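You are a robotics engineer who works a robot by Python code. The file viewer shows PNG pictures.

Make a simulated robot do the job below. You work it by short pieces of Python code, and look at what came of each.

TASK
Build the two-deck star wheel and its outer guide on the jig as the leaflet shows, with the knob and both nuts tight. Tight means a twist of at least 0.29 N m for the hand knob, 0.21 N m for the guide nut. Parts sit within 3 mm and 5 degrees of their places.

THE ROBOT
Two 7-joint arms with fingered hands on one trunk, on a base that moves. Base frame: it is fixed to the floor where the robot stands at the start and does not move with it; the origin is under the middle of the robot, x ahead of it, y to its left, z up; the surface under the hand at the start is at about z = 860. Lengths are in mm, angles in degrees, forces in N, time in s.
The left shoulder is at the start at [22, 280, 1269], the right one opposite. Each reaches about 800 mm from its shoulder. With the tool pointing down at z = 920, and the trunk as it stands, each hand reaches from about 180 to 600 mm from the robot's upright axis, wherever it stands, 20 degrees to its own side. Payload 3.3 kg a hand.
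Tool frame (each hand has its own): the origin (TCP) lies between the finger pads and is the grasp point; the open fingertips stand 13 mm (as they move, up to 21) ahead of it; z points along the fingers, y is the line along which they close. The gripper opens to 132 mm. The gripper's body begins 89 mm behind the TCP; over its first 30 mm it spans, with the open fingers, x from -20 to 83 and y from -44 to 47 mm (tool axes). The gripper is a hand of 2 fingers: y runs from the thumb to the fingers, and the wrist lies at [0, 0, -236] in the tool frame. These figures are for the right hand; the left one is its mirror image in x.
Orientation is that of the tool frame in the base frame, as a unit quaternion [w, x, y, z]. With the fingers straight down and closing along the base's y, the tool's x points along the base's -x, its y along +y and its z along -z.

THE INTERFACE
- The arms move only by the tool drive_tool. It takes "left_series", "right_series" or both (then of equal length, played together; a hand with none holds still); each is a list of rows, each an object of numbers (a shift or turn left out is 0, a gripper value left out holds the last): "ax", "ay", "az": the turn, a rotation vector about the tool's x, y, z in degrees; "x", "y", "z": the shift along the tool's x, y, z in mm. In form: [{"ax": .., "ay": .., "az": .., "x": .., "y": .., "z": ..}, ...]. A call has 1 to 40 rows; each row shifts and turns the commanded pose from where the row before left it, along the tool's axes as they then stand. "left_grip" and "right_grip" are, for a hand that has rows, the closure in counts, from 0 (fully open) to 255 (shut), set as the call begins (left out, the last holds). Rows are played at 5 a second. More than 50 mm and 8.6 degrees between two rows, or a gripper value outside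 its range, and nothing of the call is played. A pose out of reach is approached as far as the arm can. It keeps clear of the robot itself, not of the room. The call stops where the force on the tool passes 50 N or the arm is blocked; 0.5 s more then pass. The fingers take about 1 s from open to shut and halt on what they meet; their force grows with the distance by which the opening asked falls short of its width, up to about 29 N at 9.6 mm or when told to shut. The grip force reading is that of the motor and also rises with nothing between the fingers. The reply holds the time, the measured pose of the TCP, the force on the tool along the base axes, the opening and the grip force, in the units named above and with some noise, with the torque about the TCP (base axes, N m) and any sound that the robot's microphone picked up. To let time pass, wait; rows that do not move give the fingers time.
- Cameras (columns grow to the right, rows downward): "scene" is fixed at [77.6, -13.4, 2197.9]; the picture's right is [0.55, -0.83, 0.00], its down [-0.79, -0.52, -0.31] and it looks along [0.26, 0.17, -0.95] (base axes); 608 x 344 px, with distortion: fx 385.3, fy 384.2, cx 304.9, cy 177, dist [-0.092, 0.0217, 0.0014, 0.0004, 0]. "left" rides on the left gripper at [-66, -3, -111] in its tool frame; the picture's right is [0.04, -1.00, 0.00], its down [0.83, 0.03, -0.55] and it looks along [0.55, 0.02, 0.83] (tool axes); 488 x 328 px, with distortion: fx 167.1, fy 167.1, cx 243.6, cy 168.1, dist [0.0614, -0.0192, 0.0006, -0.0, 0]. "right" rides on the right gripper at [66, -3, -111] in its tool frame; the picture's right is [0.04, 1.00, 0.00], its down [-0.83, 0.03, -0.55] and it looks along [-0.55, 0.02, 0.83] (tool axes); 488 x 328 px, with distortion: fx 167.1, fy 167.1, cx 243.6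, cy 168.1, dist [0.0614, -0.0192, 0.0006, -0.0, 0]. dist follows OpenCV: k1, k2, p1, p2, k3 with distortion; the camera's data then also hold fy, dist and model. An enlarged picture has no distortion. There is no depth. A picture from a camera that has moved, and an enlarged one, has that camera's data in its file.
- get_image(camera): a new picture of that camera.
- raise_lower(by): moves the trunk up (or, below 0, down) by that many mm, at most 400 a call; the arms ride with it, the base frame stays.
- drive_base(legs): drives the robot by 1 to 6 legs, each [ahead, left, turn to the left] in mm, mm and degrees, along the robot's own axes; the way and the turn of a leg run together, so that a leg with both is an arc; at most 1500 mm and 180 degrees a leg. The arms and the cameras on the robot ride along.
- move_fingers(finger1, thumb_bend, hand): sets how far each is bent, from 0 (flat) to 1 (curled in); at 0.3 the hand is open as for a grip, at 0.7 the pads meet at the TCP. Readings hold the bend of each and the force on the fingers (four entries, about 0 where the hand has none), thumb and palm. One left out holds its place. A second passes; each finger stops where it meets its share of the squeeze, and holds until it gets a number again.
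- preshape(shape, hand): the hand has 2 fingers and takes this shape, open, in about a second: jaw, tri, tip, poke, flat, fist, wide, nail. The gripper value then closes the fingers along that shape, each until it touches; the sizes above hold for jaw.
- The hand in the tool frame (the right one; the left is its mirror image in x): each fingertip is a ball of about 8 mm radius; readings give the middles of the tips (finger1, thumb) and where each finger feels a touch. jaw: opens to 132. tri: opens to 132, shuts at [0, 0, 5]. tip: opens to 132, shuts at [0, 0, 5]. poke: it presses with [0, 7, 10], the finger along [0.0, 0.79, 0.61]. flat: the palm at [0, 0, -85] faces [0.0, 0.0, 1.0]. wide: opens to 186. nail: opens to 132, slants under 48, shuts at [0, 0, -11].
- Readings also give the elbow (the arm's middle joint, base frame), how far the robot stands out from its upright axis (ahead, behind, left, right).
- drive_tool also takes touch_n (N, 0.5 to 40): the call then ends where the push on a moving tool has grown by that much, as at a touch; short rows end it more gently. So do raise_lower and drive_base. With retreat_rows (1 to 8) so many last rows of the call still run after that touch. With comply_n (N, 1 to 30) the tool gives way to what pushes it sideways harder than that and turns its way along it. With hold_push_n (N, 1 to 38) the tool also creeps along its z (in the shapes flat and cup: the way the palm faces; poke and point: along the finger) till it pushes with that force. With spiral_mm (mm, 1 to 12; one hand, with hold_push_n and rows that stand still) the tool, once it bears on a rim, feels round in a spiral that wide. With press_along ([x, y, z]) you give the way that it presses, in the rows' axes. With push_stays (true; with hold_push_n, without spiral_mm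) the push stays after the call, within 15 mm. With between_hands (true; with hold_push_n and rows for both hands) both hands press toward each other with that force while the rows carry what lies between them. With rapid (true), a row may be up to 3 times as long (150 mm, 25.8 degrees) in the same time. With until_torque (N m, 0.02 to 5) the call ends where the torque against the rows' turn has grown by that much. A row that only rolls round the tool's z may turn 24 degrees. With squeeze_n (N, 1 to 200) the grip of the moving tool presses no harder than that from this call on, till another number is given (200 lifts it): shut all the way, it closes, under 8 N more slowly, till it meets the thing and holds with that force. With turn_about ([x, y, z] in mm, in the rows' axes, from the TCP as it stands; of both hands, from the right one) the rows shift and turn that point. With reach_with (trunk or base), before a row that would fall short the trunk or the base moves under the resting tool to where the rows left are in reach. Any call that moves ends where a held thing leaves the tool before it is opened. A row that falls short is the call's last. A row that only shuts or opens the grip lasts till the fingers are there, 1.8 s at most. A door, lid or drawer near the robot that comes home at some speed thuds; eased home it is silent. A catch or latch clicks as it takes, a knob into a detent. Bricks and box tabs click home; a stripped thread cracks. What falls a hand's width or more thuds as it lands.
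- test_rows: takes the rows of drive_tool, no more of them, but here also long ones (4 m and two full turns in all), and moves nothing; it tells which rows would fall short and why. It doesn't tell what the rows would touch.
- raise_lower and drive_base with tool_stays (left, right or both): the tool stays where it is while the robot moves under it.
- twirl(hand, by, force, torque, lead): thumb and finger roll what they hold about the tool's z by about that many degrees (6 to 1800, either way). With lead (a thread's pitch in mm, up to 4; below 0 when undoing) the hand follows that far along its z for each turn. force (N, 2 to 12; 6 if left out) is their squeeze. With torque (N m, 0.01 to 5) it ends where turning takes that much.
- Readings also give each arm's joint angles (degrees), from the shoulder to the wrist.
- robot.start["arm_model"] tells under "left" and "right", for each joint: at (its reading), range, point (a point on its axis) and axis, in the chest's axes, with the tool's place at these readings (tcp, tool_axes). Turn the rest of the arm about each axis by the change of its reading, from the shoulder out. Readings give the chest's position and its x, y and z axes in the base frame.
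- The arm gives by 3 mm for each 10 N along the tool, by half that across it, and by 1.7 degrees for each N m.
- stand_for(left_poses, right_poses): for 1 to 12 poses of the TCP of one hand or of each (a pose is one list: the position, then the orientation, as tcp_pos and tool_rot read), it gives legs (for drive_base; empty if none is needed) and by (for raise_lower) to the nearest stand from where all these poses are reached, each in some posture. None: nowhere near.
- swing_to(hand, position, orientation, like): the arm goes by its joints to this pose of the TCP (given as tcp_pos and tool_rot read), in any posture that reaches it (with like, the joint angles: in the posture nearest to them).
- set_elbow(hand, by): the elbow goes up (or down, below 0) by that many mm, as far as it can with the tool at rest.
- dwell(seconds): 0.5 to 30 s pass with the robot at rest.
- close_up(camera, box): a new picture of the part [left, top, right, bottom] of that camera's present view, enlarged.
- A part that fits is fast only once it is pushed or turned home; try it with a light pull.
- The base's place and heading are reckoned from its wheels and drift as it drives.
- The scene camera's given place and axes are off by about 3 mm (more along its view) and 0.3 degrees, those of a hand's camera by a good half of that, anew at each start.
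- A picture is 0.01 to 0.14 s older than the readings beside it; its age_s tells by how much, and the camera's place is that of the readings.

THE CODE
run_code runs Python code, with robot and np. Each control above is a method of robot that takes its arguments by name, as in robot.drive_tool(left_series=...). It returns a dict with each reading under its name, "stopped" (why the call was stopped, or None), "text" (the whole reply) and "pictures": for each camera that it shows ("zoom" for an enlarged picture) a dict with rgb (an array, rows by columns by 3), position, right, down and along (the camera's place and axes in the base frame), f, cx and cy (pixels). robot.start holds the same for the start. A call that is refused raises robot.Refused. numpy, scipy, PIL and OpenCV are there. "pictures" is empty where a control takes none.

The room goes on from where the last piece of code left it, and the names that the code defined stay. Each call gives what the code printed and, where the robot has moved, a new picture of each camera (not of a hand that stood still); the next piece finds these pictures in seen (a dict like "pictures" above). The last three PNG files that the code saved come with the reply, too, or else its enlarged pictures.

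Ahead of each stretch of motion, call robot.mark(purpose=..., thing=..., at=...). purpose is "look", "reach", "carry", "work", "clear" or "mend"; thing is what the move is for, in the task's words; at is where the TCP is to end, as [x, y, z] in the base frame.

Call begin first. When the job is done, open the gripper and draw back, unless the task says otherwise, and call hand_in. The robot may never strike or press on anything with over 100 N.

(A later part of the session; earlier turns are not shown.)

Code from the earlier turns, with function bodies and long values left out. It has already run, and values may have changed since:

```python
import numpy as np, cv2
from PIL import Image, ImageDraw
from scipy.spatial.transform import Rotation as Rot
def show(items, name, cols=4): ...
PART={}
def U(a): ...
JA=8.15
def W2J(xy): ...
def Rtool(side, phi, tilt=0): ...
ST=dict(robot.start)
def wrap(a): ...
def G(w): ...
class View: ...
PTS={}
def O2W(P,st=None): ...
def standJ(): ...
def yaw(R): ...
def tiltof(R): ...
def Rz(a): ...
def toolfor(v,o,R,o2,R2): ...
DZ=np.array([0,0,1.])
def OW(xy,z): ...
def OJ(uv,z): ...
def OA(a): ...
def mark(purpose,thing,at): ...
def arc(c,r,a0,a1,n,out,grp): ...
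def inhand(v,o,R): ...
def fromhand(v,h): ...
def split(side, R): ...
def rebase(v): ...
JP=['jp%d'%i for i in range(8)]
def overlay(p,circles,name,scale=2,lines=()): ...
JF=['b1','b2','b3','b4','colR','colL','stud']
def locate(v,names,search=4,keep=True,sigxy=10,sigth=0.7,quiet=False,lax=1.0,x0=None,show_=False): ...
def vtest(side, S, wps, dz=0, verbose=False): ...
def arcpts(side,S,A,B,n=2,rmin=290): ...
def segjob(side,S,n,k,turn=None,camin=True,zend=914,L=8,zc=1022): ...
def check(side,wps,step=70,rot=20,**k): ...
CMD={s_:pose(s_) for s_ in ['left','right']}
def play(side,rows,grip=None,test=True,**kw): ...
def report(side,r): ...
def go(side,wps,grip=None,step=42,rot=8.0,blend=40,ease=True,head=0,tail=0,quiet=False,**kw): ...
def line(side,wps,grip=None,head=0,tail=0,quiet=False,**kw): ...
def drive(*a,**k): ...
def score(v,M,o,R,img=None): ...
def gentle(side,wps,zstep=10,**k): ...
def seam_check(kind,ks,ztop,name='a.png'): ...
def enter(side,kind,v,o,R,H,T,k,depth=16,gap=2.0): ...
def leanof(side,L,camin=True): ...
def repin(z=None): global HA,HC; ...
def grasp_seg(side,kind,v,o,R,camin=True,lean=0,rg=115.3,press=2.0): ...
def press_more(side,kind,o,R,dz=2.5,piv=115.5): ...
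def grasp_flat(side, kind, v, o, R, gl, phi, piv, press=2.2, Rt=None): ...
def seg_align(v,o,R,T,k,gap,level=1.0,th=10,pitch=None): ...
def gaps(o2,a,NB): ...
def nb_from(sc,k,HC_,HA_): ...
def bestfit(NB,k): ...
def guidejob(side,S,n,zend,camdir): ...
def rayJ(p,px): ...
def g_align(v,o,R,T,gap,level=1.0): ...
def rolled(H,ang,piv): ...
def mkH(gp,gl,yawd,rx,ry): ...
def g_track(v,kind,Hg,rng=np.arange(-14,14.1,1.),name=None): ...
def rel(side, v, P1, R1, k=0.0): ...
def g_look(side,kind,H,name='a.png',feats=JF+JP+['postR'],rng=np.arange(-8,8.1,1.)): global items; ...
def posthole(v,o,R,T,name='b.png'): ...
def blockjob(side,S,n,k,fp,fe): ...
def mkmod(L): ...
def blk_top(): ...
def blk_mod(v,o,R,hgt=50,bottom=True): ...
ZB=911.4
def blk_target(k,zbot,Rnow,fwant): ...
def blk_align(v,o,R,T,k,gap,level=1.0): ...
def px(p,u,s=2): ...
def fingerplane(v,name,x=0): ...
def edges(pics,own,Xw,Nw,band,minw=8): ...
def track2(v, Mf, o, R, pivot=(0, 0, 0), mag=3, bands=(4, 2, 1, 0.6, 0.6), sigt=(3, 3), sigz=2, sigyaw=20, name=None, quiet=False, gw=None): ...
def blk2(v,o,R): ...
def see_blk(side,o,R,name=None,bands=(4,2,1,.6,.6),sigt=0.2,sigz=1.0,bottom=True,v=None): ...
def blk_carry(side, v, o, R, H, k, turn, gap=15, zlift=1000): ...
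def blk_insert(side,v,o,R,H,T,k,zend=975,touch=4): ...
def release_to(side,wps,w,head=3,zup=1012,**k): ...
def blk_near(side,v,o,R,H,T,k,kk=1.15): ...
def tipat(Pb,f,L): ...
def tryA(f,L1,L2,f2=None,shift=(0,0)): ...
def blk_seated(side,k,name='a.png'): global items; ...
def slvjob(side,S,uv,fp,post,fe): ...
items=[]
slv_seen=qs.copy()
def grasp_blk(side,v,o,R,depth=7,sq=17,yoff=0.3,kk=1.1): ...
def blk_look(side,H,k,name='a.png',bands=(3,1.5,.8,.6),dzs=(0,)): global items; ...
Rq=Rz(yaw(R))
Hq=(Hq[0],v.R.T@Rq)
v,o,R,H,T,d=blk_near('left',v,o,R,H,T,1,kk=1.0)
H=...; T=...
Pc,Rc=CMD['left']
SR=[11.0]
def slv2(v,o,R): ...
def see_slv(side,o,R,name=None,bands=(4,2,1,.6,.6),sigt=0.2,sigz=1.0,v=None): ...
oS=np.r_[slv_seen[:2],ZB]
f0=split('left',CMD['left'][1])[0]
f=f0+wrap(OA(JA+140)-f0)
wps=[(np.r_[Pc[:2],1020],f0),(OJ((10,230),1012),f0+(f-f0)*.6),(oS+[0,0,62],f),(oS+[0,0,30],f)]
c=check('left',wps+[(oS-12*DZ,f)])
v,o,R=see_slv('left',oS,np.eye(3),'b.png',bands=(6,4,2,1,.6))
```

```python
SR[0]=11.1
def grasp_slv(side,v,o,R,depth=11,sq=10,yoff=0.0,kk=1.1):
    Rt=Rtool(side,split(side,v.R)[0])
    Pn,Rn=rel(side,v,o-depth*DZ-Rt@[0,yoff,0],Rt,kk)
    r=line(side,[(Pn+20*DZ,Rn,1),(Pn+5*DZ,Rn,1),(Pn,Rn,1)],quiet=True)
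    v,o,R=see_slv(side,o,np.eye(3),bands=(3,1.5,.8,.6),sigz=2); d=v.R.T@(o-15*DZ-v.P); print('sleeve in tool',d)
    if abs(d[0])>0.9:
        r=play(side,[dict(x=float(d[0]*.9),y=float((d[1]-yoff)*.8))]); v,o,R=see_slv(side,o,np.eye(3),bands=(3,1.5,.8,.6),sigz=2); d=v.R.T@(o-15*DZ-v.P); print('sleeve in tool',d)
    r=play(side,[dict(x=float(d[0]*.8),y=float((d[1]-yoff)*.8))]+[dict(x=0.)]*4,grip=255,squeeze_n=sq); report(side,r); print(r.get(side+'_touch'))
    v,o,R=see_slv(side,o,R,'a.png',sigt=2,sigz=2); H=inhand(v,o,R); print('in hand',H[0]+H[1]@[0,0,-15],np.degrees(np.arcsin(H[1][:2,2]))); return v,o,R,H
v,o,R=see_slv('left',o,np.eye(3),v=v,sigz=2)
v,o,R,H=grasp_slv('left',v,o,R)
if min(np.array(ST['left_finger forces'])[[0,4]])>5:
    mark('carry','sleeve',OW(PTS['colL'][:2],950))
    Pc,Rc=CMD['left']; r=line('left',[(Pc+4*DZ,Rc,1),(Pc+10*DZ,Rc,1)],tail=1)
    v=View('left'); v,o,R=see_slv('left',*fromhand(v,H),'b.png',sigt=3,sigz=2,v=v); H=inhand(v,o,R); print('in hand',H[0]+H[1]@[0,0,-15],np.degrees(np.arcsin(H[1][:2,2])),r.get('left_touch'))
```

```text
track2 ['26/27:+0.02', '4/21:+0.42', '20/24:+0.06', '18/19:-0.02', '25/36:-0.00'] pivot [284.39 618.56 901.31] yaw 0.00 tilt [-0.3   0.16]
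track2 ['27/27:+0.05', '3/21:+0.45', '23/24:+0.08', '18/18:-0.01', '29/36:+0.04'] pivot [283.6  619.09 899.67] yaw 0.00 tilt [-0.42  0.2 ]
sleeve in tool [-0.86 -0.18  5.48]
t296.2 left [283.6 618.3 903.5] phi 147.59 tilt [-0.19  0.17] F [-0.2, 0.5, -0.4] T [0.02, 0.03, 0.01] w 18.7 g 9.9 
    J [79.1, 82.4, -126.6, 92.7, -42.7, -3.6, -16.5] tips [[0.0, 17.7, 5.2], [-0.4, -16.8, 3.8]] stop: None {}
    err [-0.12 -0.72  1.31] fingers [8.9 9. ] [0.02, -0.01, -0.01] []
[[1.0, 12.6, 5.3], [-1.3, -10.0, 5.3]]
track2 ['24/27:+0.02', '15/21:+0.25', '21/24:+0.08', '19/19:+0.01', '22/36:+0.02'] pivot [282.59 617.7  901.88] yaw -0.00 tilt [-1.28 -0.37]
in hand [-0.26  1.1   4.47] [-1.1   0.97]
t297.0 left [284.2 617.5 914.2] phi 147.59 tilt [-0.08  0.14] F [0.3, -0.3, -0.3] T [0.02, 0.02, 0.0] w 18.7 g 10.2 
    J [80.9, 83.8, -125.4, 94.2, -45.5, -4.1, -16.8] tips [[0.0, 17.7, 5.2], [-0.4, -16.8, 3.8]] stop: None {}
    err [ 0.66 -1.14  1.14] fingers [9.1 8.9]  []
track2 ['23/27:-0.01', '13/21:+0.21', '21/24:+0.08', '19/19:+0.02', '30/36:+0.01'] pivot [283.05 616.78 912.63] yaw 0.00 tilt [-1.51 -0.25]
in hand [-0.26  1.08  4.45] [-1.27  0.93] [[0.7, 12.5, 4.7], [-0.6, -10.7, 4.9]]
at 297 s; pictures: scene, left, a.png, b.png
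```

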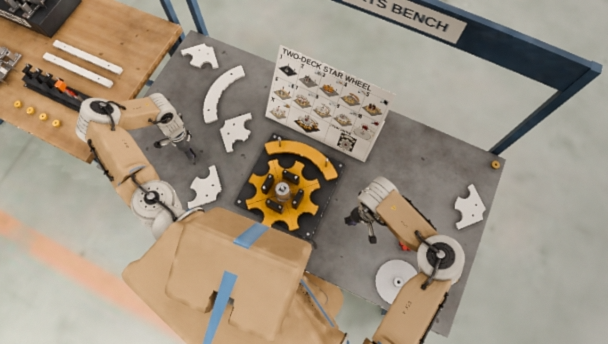

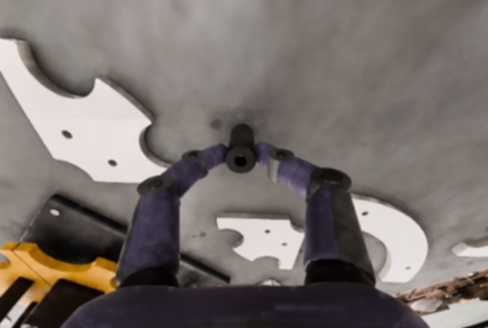

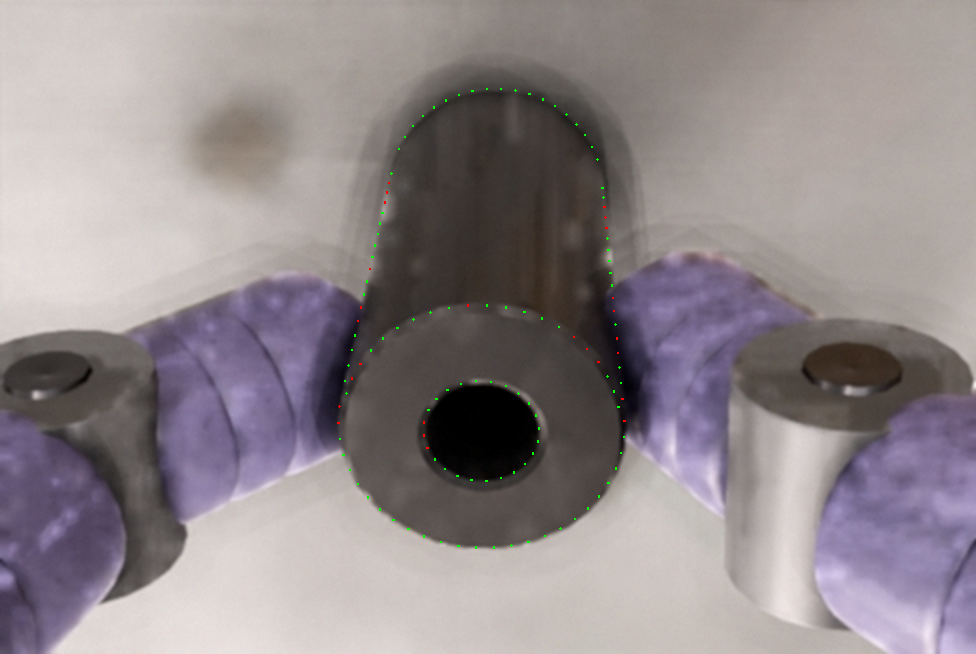

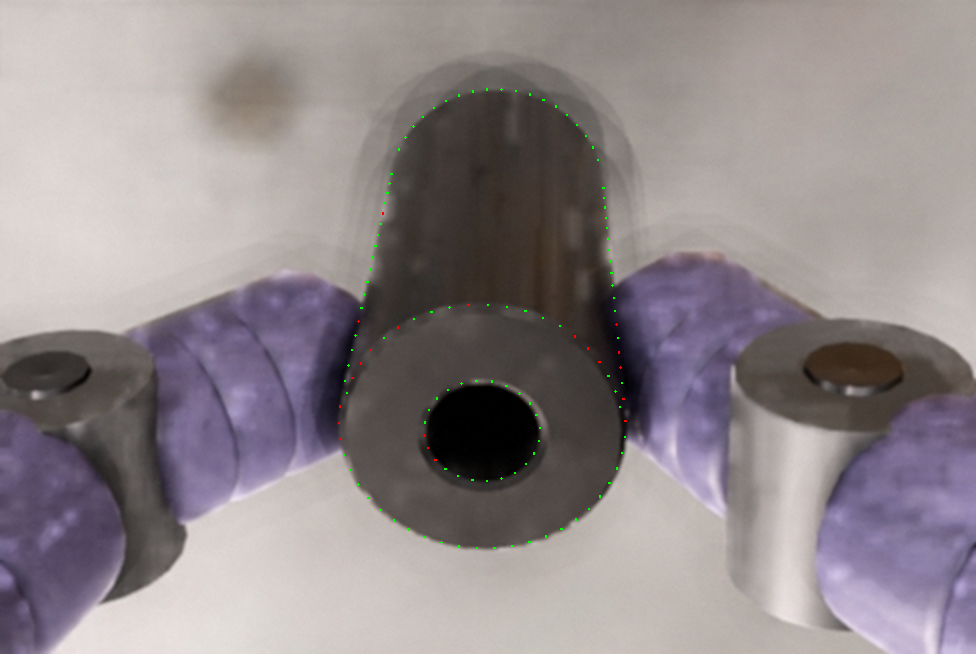

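```python
ZPT=980.3
def slv_carry(side,v,o,R,post,turn,gap=15):
    P,Rt=CMD[side]; f0,t0=split(side,Rt)
    Ph,Rh=toolfor(v,o,R,OW(PTS[post][:2],ZPT+gap+50),Rz(yaw(R)+turn)); fh,th=split(side,Rh); fh=f0+wrap(fh-f0)
    A=W2J(O2W(P)); B=W2J(O2W(Ph)); wps=[(np.r_[P[:2],P[2]+45],f0,t0)]
    for q_,s_ in arcpts(side,standJ(),A,B,rmin=265): wps.append((OJ(q_,Ph[2]+3 if s_>.5 else 1010),f0+(fh-f0)*s_,th*s_))
    wps+=[(Ph,fh,th)]
    c=check(side,wps+[(Ph-(gap+72)*DZ,fh,th)]); print(c,'turn',fh-f0,th); assert c[0]
    return gentle(side,wps,zstep=18,step=30,blend=30,rot=3)
def slv_look(side,H,post,name='a.png',bands=(2.5,1.5,.8,.6)):
    global items
    items=[]; v=View(side); o,R=fromhand(v,H); p=v.z(o-20*DZ,3.0)
    cand=[(o-dz*DZ,R) for dz in np.arange(-2,6.1,.5)]; sc=[score(v,slv2(v,*c),*c,p) for c in cand]; o,R=cand[int(np.argmax(sc))]
    v,o,R=see_slv(side,o,R,None,bands=bands,sigt=3,sigz=1.5,v=v); H=inhand(v,o,R); print('in hand',H[0]+H[1]@[0,0,-15],np.degrees(np.arcsin(H[1][:2,2])))
    T,dy=locate(v,['b1','b2','b3','b4','stud','postR']+JP,search=4); c=PTS[post][:2]
    p=v.z(o-50*DZ,2.5); X,N,Gp=slv2(v,o,R); overlay(p,[(x,0,(255,0,0)) for x in o+X@R.T]+[(T(np.r_[c,ZPT]),3,(0,255,0)),(T(np.r_[c,911.2]),4.47,(0,255,0)),(o+R@[0,0,-50],4.47,(0,255,255))],name)
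    return v,o,R,H,T
def slv_align(v,o,R,T,post,gap,level=1.0):
    pn=T(np.r_[PTS[post][:2],ZPT]); hl=o+R@[0,0,-50]; w=np.cross(R[:,2],DZ); D=Rot.from_rotvec(w/np.linalg.norm(w)*np.arcsin(np.linalg.norm(w))*level).as_matrix()
    print('hole - post',(hl-pn).round(2),'tilt',tiltof(R)); return pn+gap*DZ+D@(v.P-hl),D@v.R,hl-pn
r=slv_carry('left',v,o,R,'colL',-15); assert r['stopped'] is None
v,o,R,H,T=slv_look('left',H,'colL'); P1,R1,d=slv_align(v,o,R,T,'colL',3)
```

```text
(True, 'every row is in reach', 7) turn -15.004735955455544 [-0.93 -1.27]
t301.4 left [ 482.9  356.4 1032.9] phi 132.86 tilt [-1.44  0.13] F [0.6, 0.3, -0.2] T [0.01, 0.01, 0.0] w 18.7 g 9.7 
    J [95.5, 33.4, -113.7, 77.6, -71.6, 9.5, 4.0] tips [[0.2, 16.8, 4.7], [0.0, -14.6, 4.4]] stop: None {}
    err [-0.85  0.32 -1.82] fingers [8.7 8.7]  []
track2 ['25/27:-0.02', '8/21:-0.32', '11/24:-0.36', '19/19:-0.01', '21/36:+0.06'] pivot [ 482.28  356.01 1031.47] yaw -14.74 tilt [-0.06  0.01]
in hand [-0.    1.09  4.6 ] [-1.12  0.94]
located b3:0.25 b4:0.08 stud:0.12 jp0:0.07 jp1:0.07 jp2:0.08 jp3:0.07 jp7:0.09 shift [-0.06 -0.38 -0.38 -0.08 -0.07 -0.11]
hole - post [-0.34  0.88 13.55] tilt [-0.06  0.01]
at 301 s; pictures: scene, left, a.png
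```

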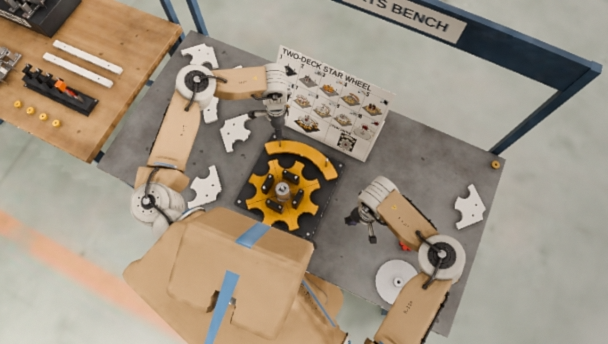

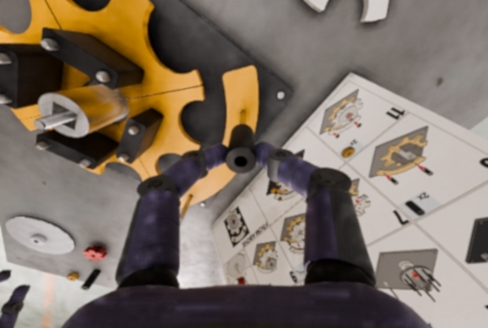

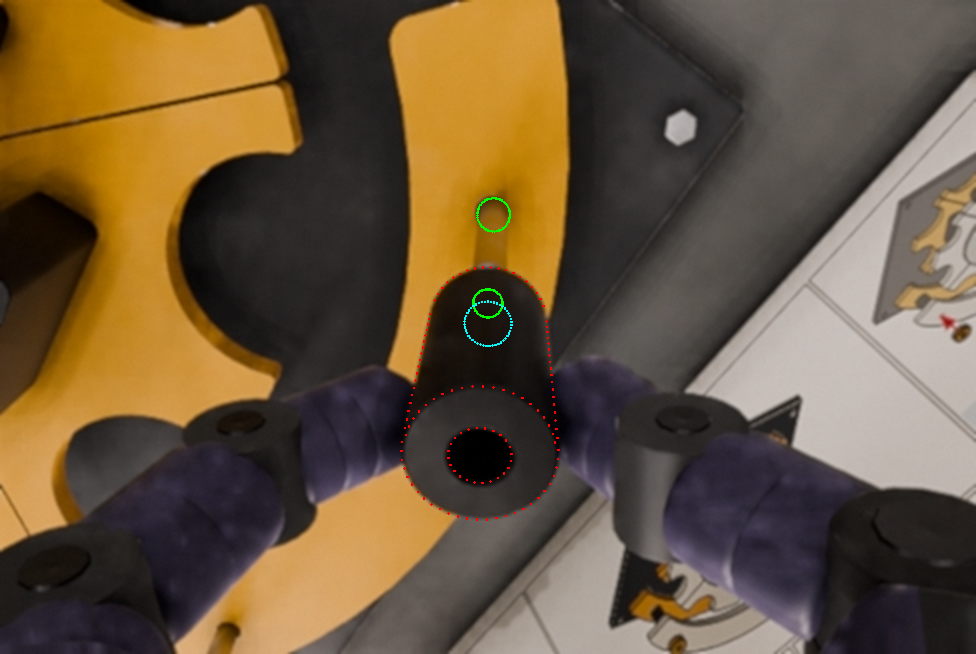

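```python
def slv_start(side,v,o,R,H,T,post):
    P1,R1,d=slv_align(v,o,R,T,post,2.5); Pn,Rn=rel(side,v,P1,R1,1.0)
    r=line(side,[(Pn+4*DZ,Rn,1),(Pn,Rn,1)],tail=1)
    v,o,R,H,T=slv_look(side,H,post); P1,R1,d=slv_align(v,o,R,T,post,1.5)
    if np.linalg.norm(d[:2])<1.6:
        Pn,Rn=rel(side,v,P1,R1,0.3); r=line(side,[(Pn,Rn,1),(Pn-12*DZ,Rn,3)],touch_n=2.5)
        v,o,R,H,T=slv_look(side,H,post); P1,R1,d=slv_align(v,o,R,T,post,0)
    return v,o,R,H,T,d
v,o,R,H,T,d=slv_start('left',v,o,R,H,T,'colL')
```

```text
hole - post [-0.34  0.88 13.55] tilt [-0.06  0.01]
t302.1 left [ 483.9  358.  1023.5] phi 132.81 tilt [-1.44  0.13] F [0.0, 0.0, 0.0] T [0.02, 0.02, 0.01] w 18.7 g 10.2 
    J [94.3, 33.2, -114.0, 76.9, -70.6, 9.0, 3.6] tips [[0.2, 16.8, 4.7], [0.0, -14.6, 4.4]] stop: None {}
    err [0.33 2.16 1.5 ] fingers [8.7 8.8]  []
track2 ['24/27:-0.05', '9/21:-0.30', '10/24:-0.49', '19/19:-0.01', '21/36:+0.09'] pivot [ 482.93  356.81 1021.87] yaw -14.74 tilt [0.01 0.02]
in hand [0.04 1.08 4.62] [-1.07  0.9 ]
located b3:0.17 b4:0.05 stud:0.04 jp1:0.08 jp3:0.12 jp6:0.04 shift [ 0.96 -0.17 -0.49 -0.08 -0.09 -0.08]
hole - post [-0.75  1.46  4.05] tilt [0.01 0.02]
at 302 s; pictures: scene, left, a.png
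```

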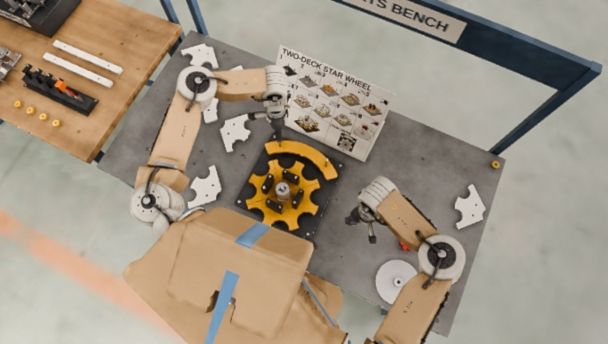

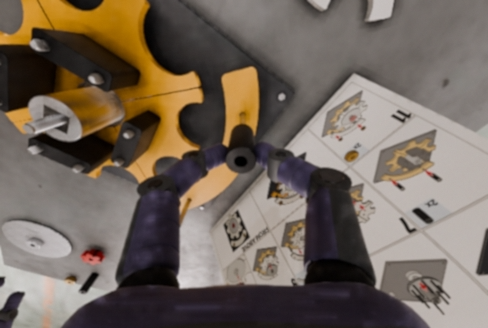

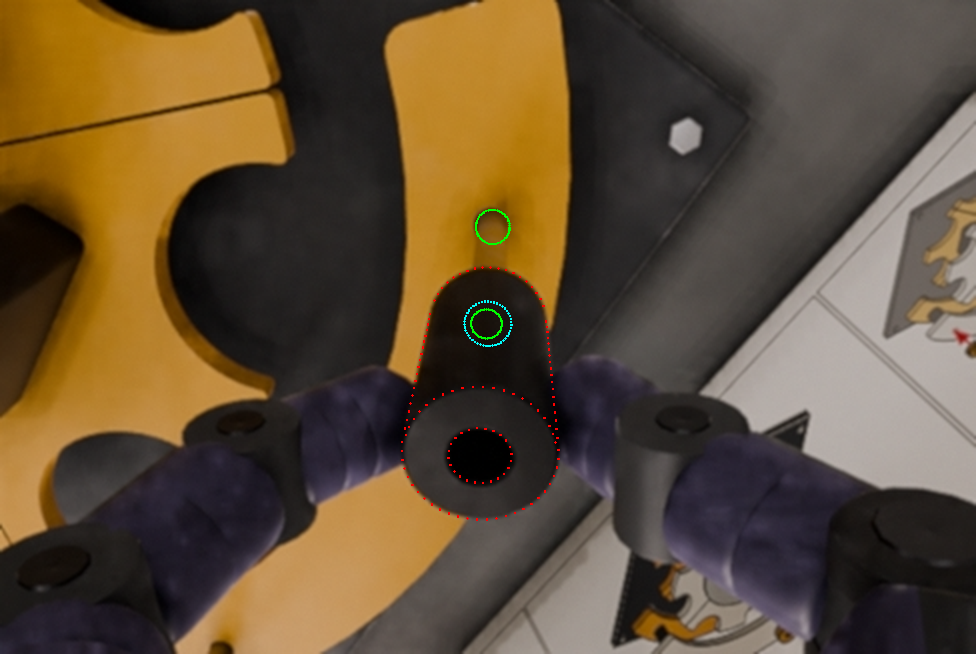

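```python
P1,R1,d=slv_align(v,o,R,T,'colL',2.0); Pn,Rn=rel('left',v,P1,R1,0.3); r=line('left',[(Pn,Rn,1),(Pn-.5*DZ,Rn,1),(Pn-13*DZ,Rn,3)],touch_n=2.5)
v,o,R,H,T=slv_look('left',H,'colL'); P1,R1,d=slv_align(v,o,R,T,'colL',0)
```

```text
hole - post [-0.75  1.46  4.05] tilt [0.01 0.02]
t303.6 left [ 482.   355.4 1010. ] phi 132.86 tilt [-1.44  0.13] F [0.0, 0.1, 0.1] T [0.0, -0.03, -0.02] w 18.7 g 9.8 
    J [92.4, 32.6, -114.2, 75.8, -69.1, 8.1, 3.5] tips [[0.2, 16.8, 4.7], [0.0, -14.6, 4.4]] stop: None {}
    err [-2.52 -0.39  1.84] fingers [8.7 9.1]  []
track2 ['24/27:-0.03', '7/21:-0.34', '13/24:-0.08', '19/19:-0.01', '28/36:+0.06'] pivot [ 481.34  354.53 1007.85] yaw -14.71 tilt [-0.03 -1.26]
in hand [-0.12  1.02  4.48] [-0.18  1.77]
located b3:0.23 b4:0.07 stud:0.06 jp0:0.04 jp1:0.11 jp2:0.10 shift [-0.2  -0.21 -0.87 -0.09 -0.06 -0.06]
hole - post [-1.13  0.05 -9.58] tilt [-0.03 -1.26]
at 304 s; pictures: scene, left, a.png
```

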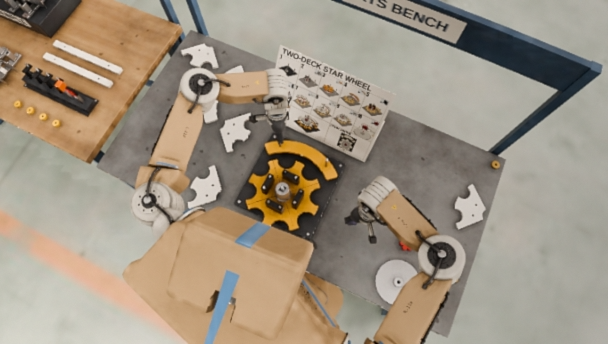

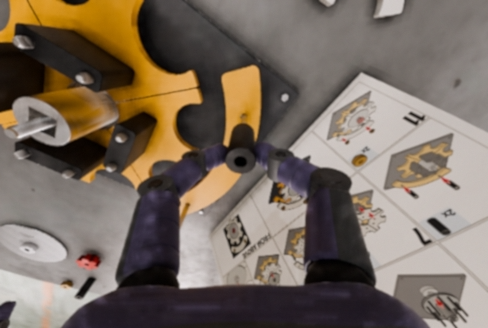

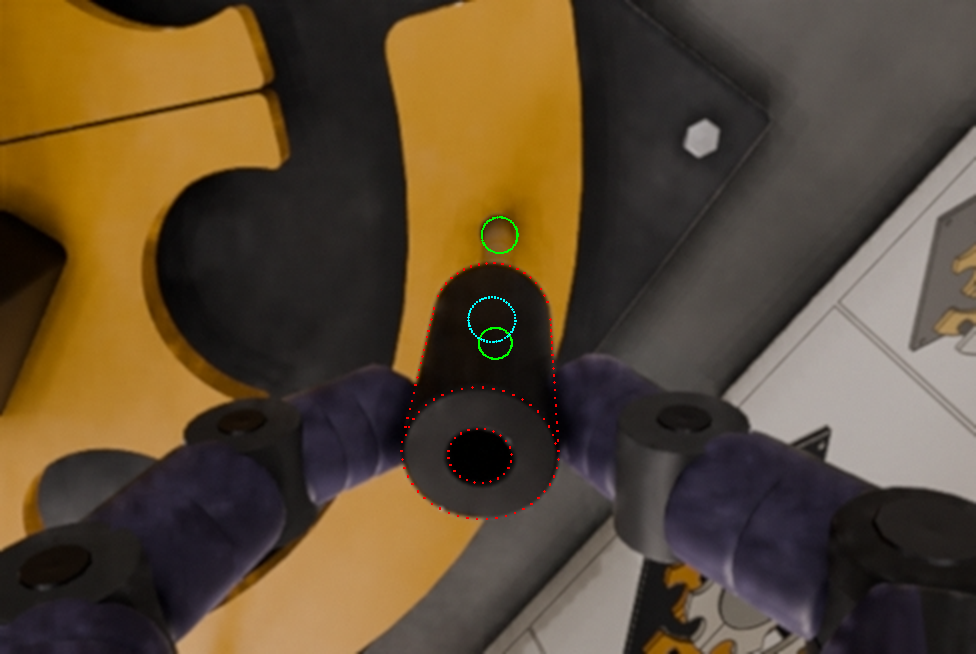

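```python
def slv_down(side,v,o,R,H,T,post):
    pv=o+R@[0,0,-15]; tg=T(np.r_[PTS[post][:2],961.4-15]); Pn,Rn=rel(side,v,v.P+(tg-pv),v.R,0.3); h=pv[2]-tg[2]; print('down',h,(tg-pv)[:2])
    r=line(side,[(Pn+(h-5)*DZ,Rn,1),(Pn+4*DZ,Rn,int((h-9)/5)+1),(Pn-.8*DZ,Rn,2)],touch_n=4,tail=1)
    v,o,R,H,T=slv_look(side,H,post); print('top over its seat',o-T(np.r_[PTS[post][:2],961.4])); return v,o,R,H,T
v,o,R,H,T=slv_down('left',v,o,R,H,T,'colL')
```

```text
down 59.31647764680781 [1.18 0.66]
t307.0 left [482.8 357.1 952.1] phi 132.81 tilt [-1.44  0.13] F [-0.2, 1.8, 1.2] T [0.03, -0.01, 0.0] w 18.5 g 10.9 
    J [84.6, 29.5, -115.8, 67.7, -62.7, 6.6, 0.1] tips [[0.2, 16.8, 4.7], [0.0, -14.6, 4.4]] stop: stopped in row 14 (left hand): the force on the tool changed by as much as was asked; the commanded pose now lies on the row's line, as far along as the tool got {}
    err [-1.05  1.15  0.  ] fingers [9.2 9.7]  []
track2 ['19/27:-0.04', '7/21:-0.28', '8/24:-0.39', '18/19:-0.02', '26/36:+0.03'] pivot [481.84 356.92 951.43] yaw -14.74 tilt [-0.47  0.65]
in hand [-0.48  1.04  3.93] [-1.92  0.86]
located b3:0.03 b4:0.01 shift [-0.21  0.83  0.5  -0.03 -0.01  0.02]
top over its seat [-0.71  0.66  1.53]
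at 307 s; pictures: scene, left, a.png
```

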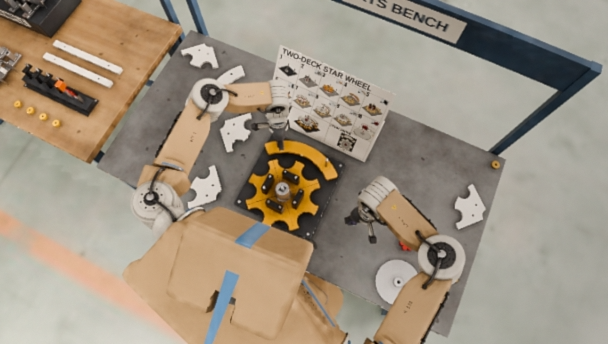

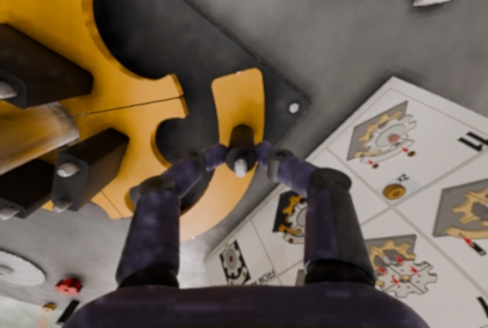

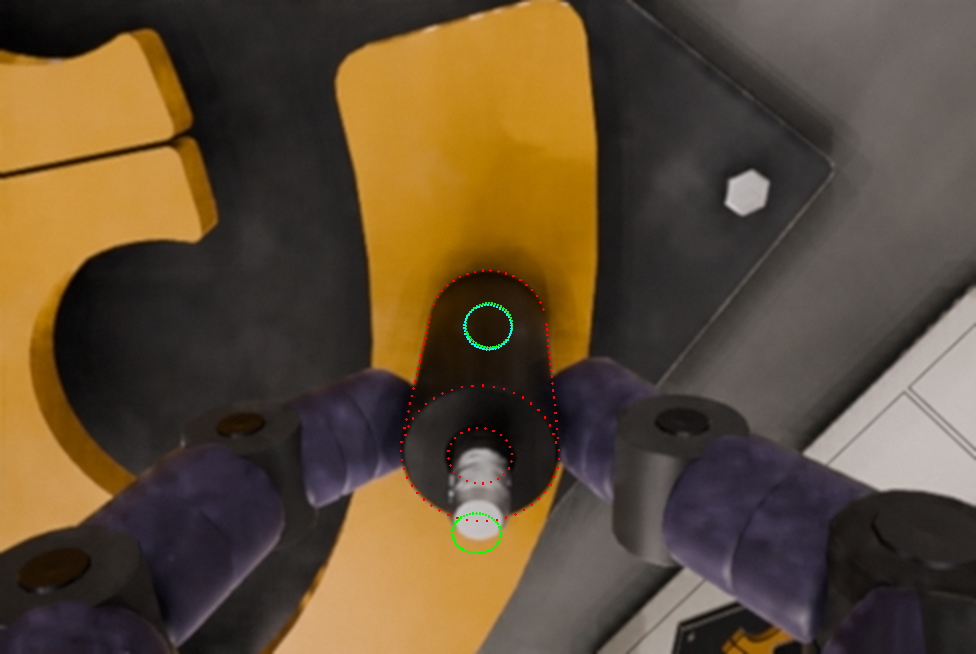

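```python
Pc,Rc=CMD['left']; mark('clear','sleeve',np.r_[Pc[:2],1035]); Rv=Rtool('left',split('left',Rc)[0])
r=line('left',[(Pc+8*DZ,Rc,1),(Pc+35*DZ,Rc,1),(Pc+68*DZ,Rv,1),(Pc+83*DZ,Rv,1)],grip=G(38),head=2)
def slv_seated(side,post,name='a.png'):
    global items
    v=View(side); items=[]; T,dy=locate(v,['b1','b2','b3','b4','stud','postR']+JP,search=4); c=T(np.r_[PTS[post][:2],961.4])
    v,o,R=see_slv(side,c,np.eye(3),name,sigt=.3,sigz=5,v=v); print('off its seat',o-c)
slv_seated('left','colL'); ZPT=979.3
for S in [(-360,-230,45),(-370,-230,38),(-350,-215,44)]:
    print(S,vtest('right',S,slvjob('right',S,(45,-593),-130,(156.4,-91.5),-110)))
    print('   slot0',vtest('right',S,segjob('right',S,'wR',0,True,973,12,1020)))
for S in [(-345,-180,55),(-345,-195,55),(-345,-200,60),(-345,-215,62)]:
    print(S,'slot1',vtest('right',S,segjob('right',S,'wR',1,True,973,14,1030)))
```

```text
t309.9 left [ 485.6  357.  1031.6] phi 132.61 tilt [-0.24 -0.27] F [0.1, 0.2, 0.3] T [0.0, 0.02, 0.05] w 39.3 g 0.1 
    J [94.4, 34.4, -111.6, 78.2, -71.8, 7.6, 3.3] tips [[0.2, 26.7, 5.9], [-0.3, -27.0, 4.3]] stop: None {}
    err [ 2.35  0.09 -3.67] fingers [0.1 0. ]  []
located b3:0.40 b4:0.09 stud:0.11 postR:0.38 jp0:0.07 jp1:0.06 jp2:0.05 jp3:0.11 shift [ 0.29  0.42 -0.43 -0.01 -0.08 -0.03]
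track2 ['27/27:+0.01', '10/21:+0.30', '2/24:+0.23', '17/18:-0.01', '36/36:+0.02'] pivot [482.21 356.52 952.74] yaw 0.00 tilt [-0.43  0.36]
off its seat [-0.92  0.62  3.78]
(-360, -230, 45) ('ok', [28, 28, 28, 11, -16, -23, -23], [(263, -88), (441, 1)])
   slot0 too long
(-370, -230, 38) ('ok', [23, 23, 23, 8, -15, -23, -23], [(273, -72), (482, 7)])
   slot0 too long
(-350, -215, 44) ('ok', [31, 31, 31, 13, -15, -22, -22], [(266, -90), (428, 2)])
   slot0 too long
(-345, -180, 55) slot1 too long
(-345, -195, 55) slot1 too long
(-345, -200, 60) slot1 too long
(-345, -215, 62) slot1 too long
at 310 s; pictures: scene, left, a.png
```

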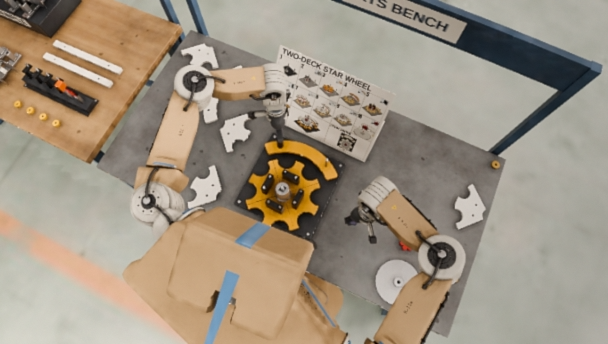

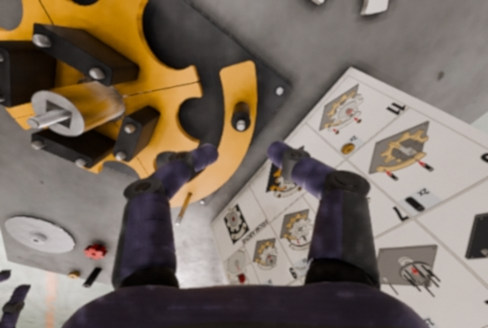

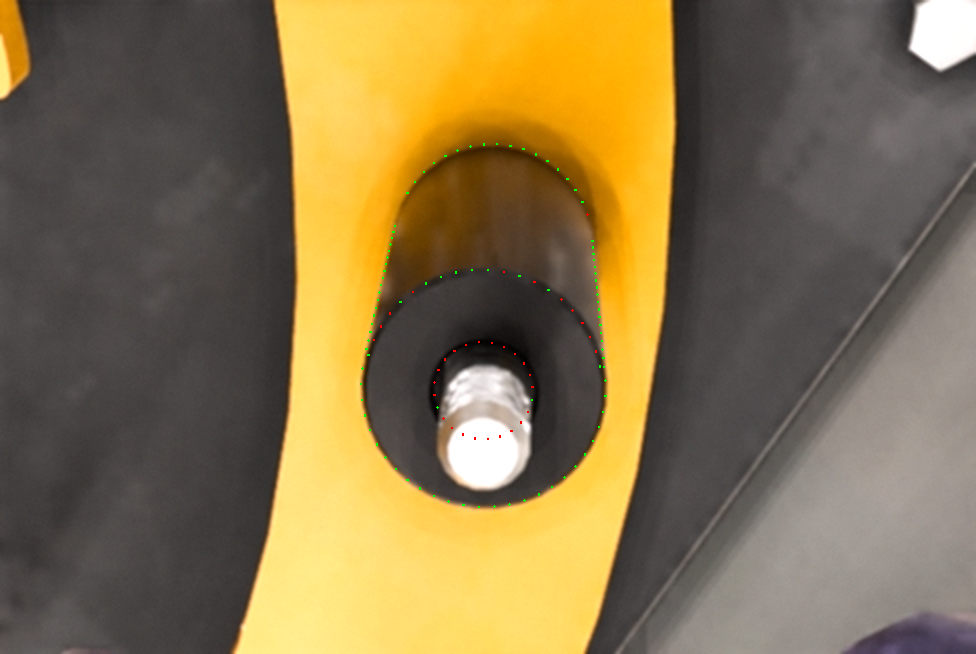

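```python
def axis_z(v,Q,c):
    # height at which the ray through Q passes the upright line at c
    C=v.p['position']; d=Q-C; t=((np.array(c)-C[:2])@d[:2])/(d[:2]@d[:2]); return C[2]+t*d[2],np.linalg.norm((C+t*d)[:2]-c)
v=View('left'); items=[]; T,dy=locate(v,['b1','b2','b3','b4','stud']+JP,search=3); c=T(np.r_[PTS['colL'][:2],961.4])
Q,rr,e=v.circ(c+[0,0,17.5],3,-1,search=2); print('tip',rr,e,axis_z(v,Q,c[:2]))
v,o,R=see_slv('left',c,np.eye(3),None,sigt=.1,sigz=.2,v=v); print(o-c,axis_z(v,o,c[:2]),axis_z(v,o-50*DZ,c[:2]))
for S in [(-360,-230,45),(-350,-215,44)]: print(S,'slot0',vtest('right',S,segjob('right',S,'wR',0,zend=973,L=12,zc=1020)))
for S in [(-345,-180,55),(-345,-195,55),(-345,-200,60),(-345,-215,62)]:
    print(S,'slot1',vtest('right',S,segjob('right',S,'wR',1,zend=973,L=14,zc=1030)))
```

```text
located b3:0.24 b4:0.07 stud:0.10 jp0:0.09 jp1:0.07 jp2:0.05 jp3:0.12 jp7:0.15 shift [ 0.27  0.48 -0.36 -0.03 -0.11 -0.03]
tip 3.19083679323131 0.0836933655428691 (np.float64(978.1495596595796), np.float64(0.06880993926938957))
track2 ['27/27:+0.10', '8/21:+0.58', '4/24:+0.12', '19/19:+0.01', '35/36:+0.17'] pivot [482.93 355.61 949.45] yaw 0.00 tilt [ 0.07 -0.09]
[-0.12 -0.42  0.41] (np.float64(962.2460523200351), np.float64(0.3422345504077251)) (np.float64(912.4641443713938), np.float64(0.3422345504077251))
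(-360, -230, 45) slot0 ('NO(pre 6 of 19) row 19 (row 19: joint 3 at its end (1 is at the shoulder); short by 8.0 mm and 1.0 degrees; another p', [54, 54, 54, 1, -55, -110, -110], [(430, -68), (487, 12)])
(-350, -215, 44) slot0 ('ok', [56, 56, 56, 3, -54, -110, -110], [(428, -69), (474, 13)])
(-345, -180, 55) slot1 ("NO(pre 7 of 22) row 22 (row 22: the arm would meet the robot's body; short by 37.0 mm and 1.0 degrees; another postur", [62, 62, 62, 31, 0, -43, -43], [(438, -92), (447, 21)])
(-345, -195, 55) slot1 ("NO(pre 7 of 22) row 22 (row 22: the arm would meet the robot's body; short by 62.0 mm and 2.0 degrees; another postur", [61, 61, 61, 30, 0, -43, -43], [(429, -90), (462, 22)])
(-345, -200, 60) slot1 ('NO(pre 8 of 23) row 23 (row 23: joint 3 at its end (1 is at the shoulder); short by 20.0 mm and 0.0 degrees; another ', [62, 62, 62, 30, -1, -42, -42], [(430, -98), (443, 18)])
(-345, -215, 62) slot1 ('NO(pre 8 of 23) row 23 (row 23: joint 3 at its end (1 is at the shoulder); short by 28.0 mm and 1.0 degrees; another ', [62, 62, 62, 30, -1, -42, -42], [(423, -99), (448, 16)])
at 310 s; pictures: scene, 3229_zoom.png, 3230_zoom.png, 3231_zoom.png
```

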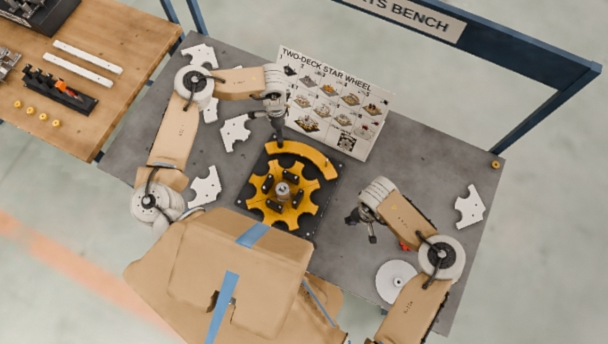

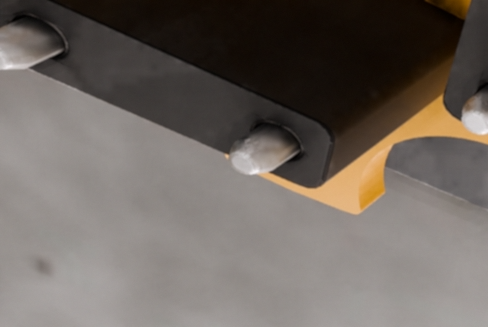

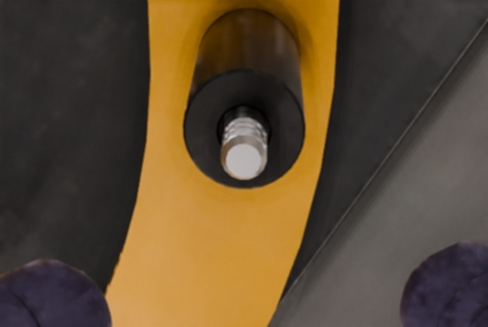

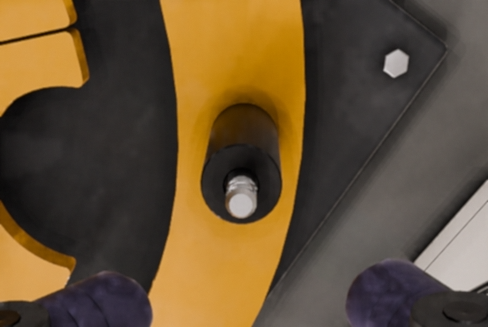

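```python
ZPT=978.8
for S in [(-346,-213,46),(-346,-208,48),(-346,-220,47)]:
    print(S,vtest('right',S,slvjob('right',S,(45,-593),-135,(156.4,-91.5),-115)),vtest('right',S,segjob('right',S,'wR',0,zend=970,L=20,zc=1020)),sep='\n   ')
```

```text
(-346, -213, 46)
   ('ok', [28, 28, 28, 9, -9, -28, -28], [(266, -95), (414, 0)])
   ('ok', [57, 57, 57, 4, -54, -110, -110], [(423, -73), (460, 12)])
(-346, -208, 48)
   ('ok', [30, 30, 30, 10, -8, -28, -28], [(272, -99), (401, -2)])
   ('ok', [58, 58, 58, 5, -53, -108, -108], [(424, -77), (446, 10)])
(-346, -220, 47)
   ('ok', [28, 28, 28, 9, -9, -28, -28], [(261, -96), (414, 0)])
   ('ok', [56, 56, 56, 3, -55, -110, -110], [(419, -74), (461, 11)])
at 310 s; pictures: scene
```

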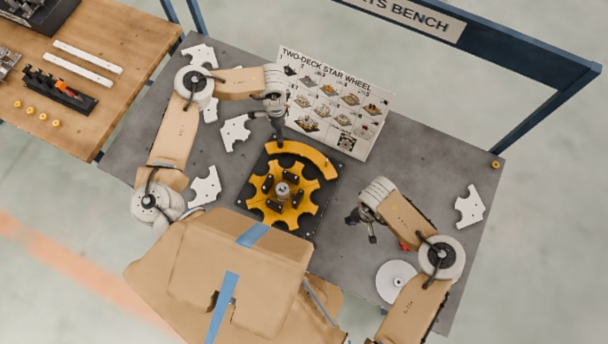

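```python
mark('reach','sleeve',OJ((45,-593),901))
r=drive((-347,-211,44.5))
items=[]; v=View('right'); print(v.P, W2J(O2W(v.P)), split('right',v.R)[0]-OA(JA))
T,dy=locate(v,['b1','b2','b3','b4','stud','postR']+JP,search=10,keep=False,sigxy=20,sigth=2); show(items[:18],'a.png',cols=6)
if len(v.got)>=4: rebase(v)
print(standJ())
```

```text
legs [[ -20.14 -101.31   58.55]]
stand [-344.53 -212.15   47.15] None t 312.9 [498.0, 308.0, 498.0, 338.0] []
[ 302.62  250.82 1030.46] [-35.93  10.77] -88.23668132302132
located b1:0.12 jp3:0.05 jp5:0.00 shift [-5.69  4.66 -0.28 -0.06 -0.05  1.11]
[-344.53 -212.15   47.15]
at 313 s; pictures: scene, right, left
```

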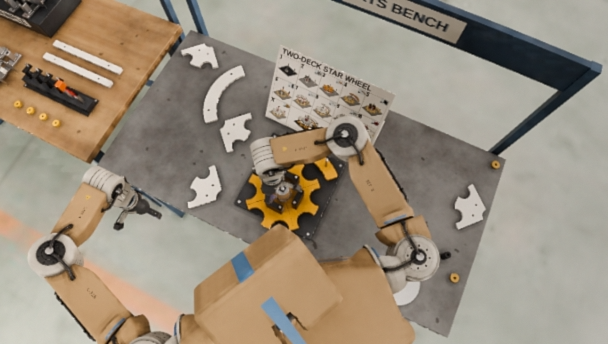

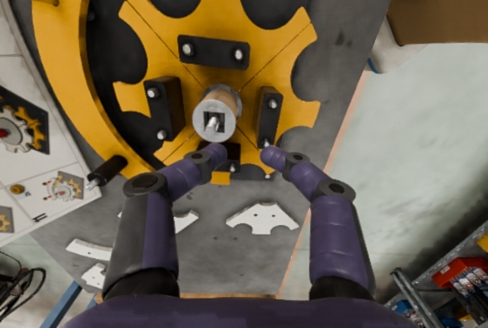

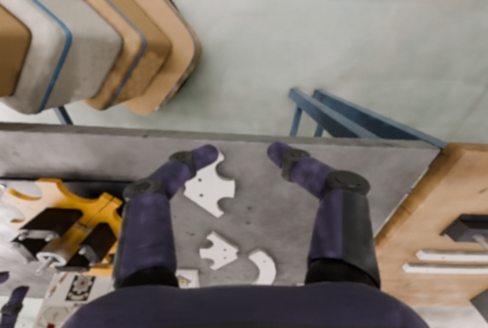

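```python
items=[]; T,dy=locate(v,['b1','b2','b3','b4','stud','postR']+JP,search=2.5,keep=False,sigxy=20,sigth=2,x0=v.x); assert len(v.got)>=5
rebase(v); print(standJ())
oS=OW(PART['slvR']['m'],ZB); f0=split('right',CMD['right'][1])[0]; f=f0+wrap(OA(JA-135)-f0); A=W2J(O2W(CMD['right'][0])); B=W2J(PART['slvR']['m'])
wps=[(OJ(q_,1032 if s_<.3 else 1015 if s_<.6 else 995),f0+(f-f0)*s_) for q_,s_ in arcpts('right',standJ(),A,B,n=4,rmin=275)]+[(oS+[0,0,62],f),(oS+[0,0,30],f)]
c=check('right',wps+[(oS-12*DZ,f)]); print(c); assert c[0]
r=go('right',wps,grip=G(40))
v,o,R=see_slv('right',oS,np.eye(3),'b.png',bands=(7,4,2,1,.6)); print(v.R.T@(o-v.P))
```

```text
located b1:0.14 stud:0.10 jp0:0.05 jp1:0.07 jp3:0.11 jp5:0.02 jp6:0.05 jp7:0.06 shift [-5.68  4.66 -0.34 -0.04 -0.04  1.1 ]
[-343.91 -211.59   46.05]
(True, 'every row is in reach', 11)
t317.2 right [ 472.6 -331.2  941. ] phi -126.10 tilt [-0.26 -0.  ] F [0.2, -0.1, 0.7] T [-0.01, -0.02, 0.01] w 40.6 g 0.0 
    J [91.8, 133.4, -130.3, 114.9, -54.1, -16.4, -22.5] tips [[0.1, 27.7, 4.7], [0.3, -27.4, 5.8]] stop: None {}
    err [ 2.77 -2.57 -0.4 ] fingers [0.1 0. ]  []
track2 ['27/27:+0.07', '6/21:-0.24', '19/24:-0.03', '18/19:-0.04', '31/36:+0.03'] pivot [ 469.05 -330.39  902.24] yaw -0.00 tilt [-0.24 -0.29]
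[ 1.35  3.27 26.54]
at 317 s; pictures: scene, right, b.png
```

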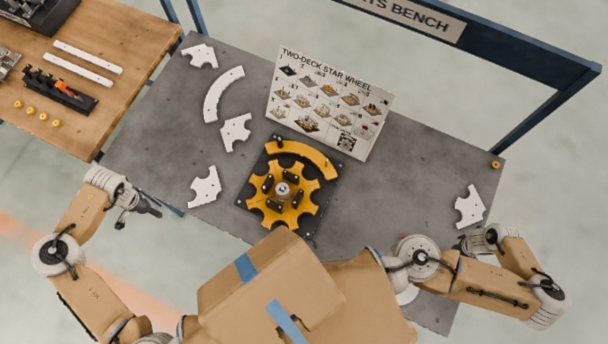

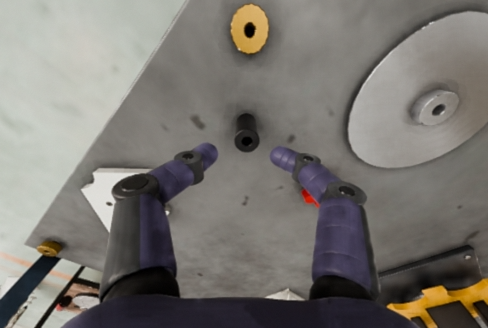

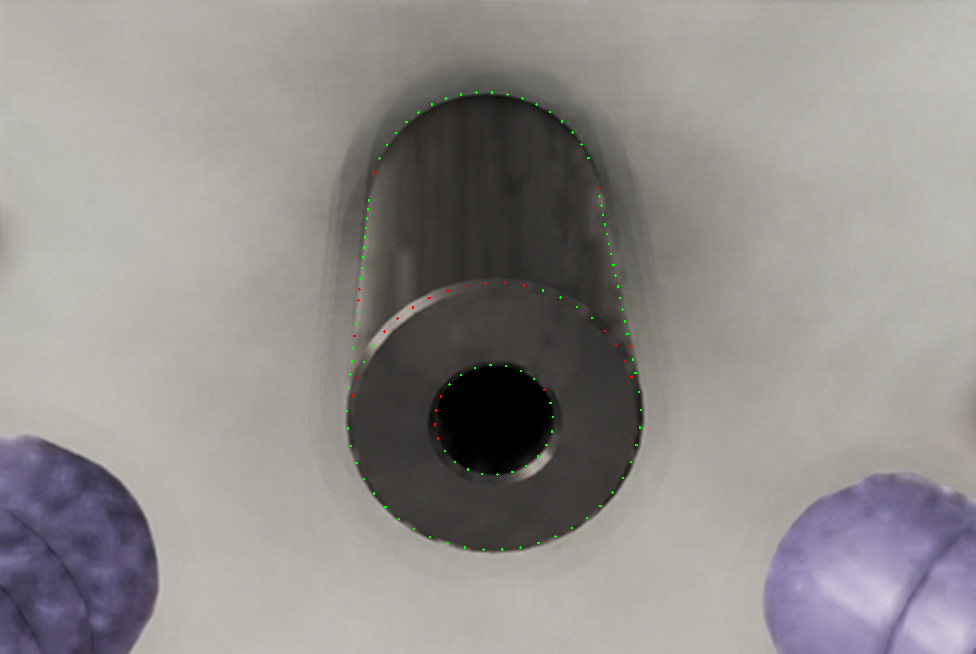

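```python
SR[0]=11.25
v,o,R=see_slv('right',o,np.eye(3),None,v=v,sigz=2); print(v.R.T@(o-v.P))
VS=v; PN=v.z(OW(PART['nut1']['m'],870),5); PD=v.z(OW(PART['disc']['m'],870),1.7); PB=v.z(OW(PART['disc']['m'],874),5)
for p,n in((PN,'a.png'),(PD,'b.png'),(PB,'c.png')): Image.fromarray(p['rgb']).resize((976,656),Image.LANCZOS).save(n)
```

```text
track2 ['26/27:+0.02', '8/21:+0.29', '22/24:-0.04', '18/19:-0.03', '24/36:-0.07'] pivot [ 469.21 -330.09  901.33] yaw -0.00 tilt [-0.25 -0.38]
[ 1.03  3.3  27.45]
at 317 s; pictures: a.png, b.png, c.png
```

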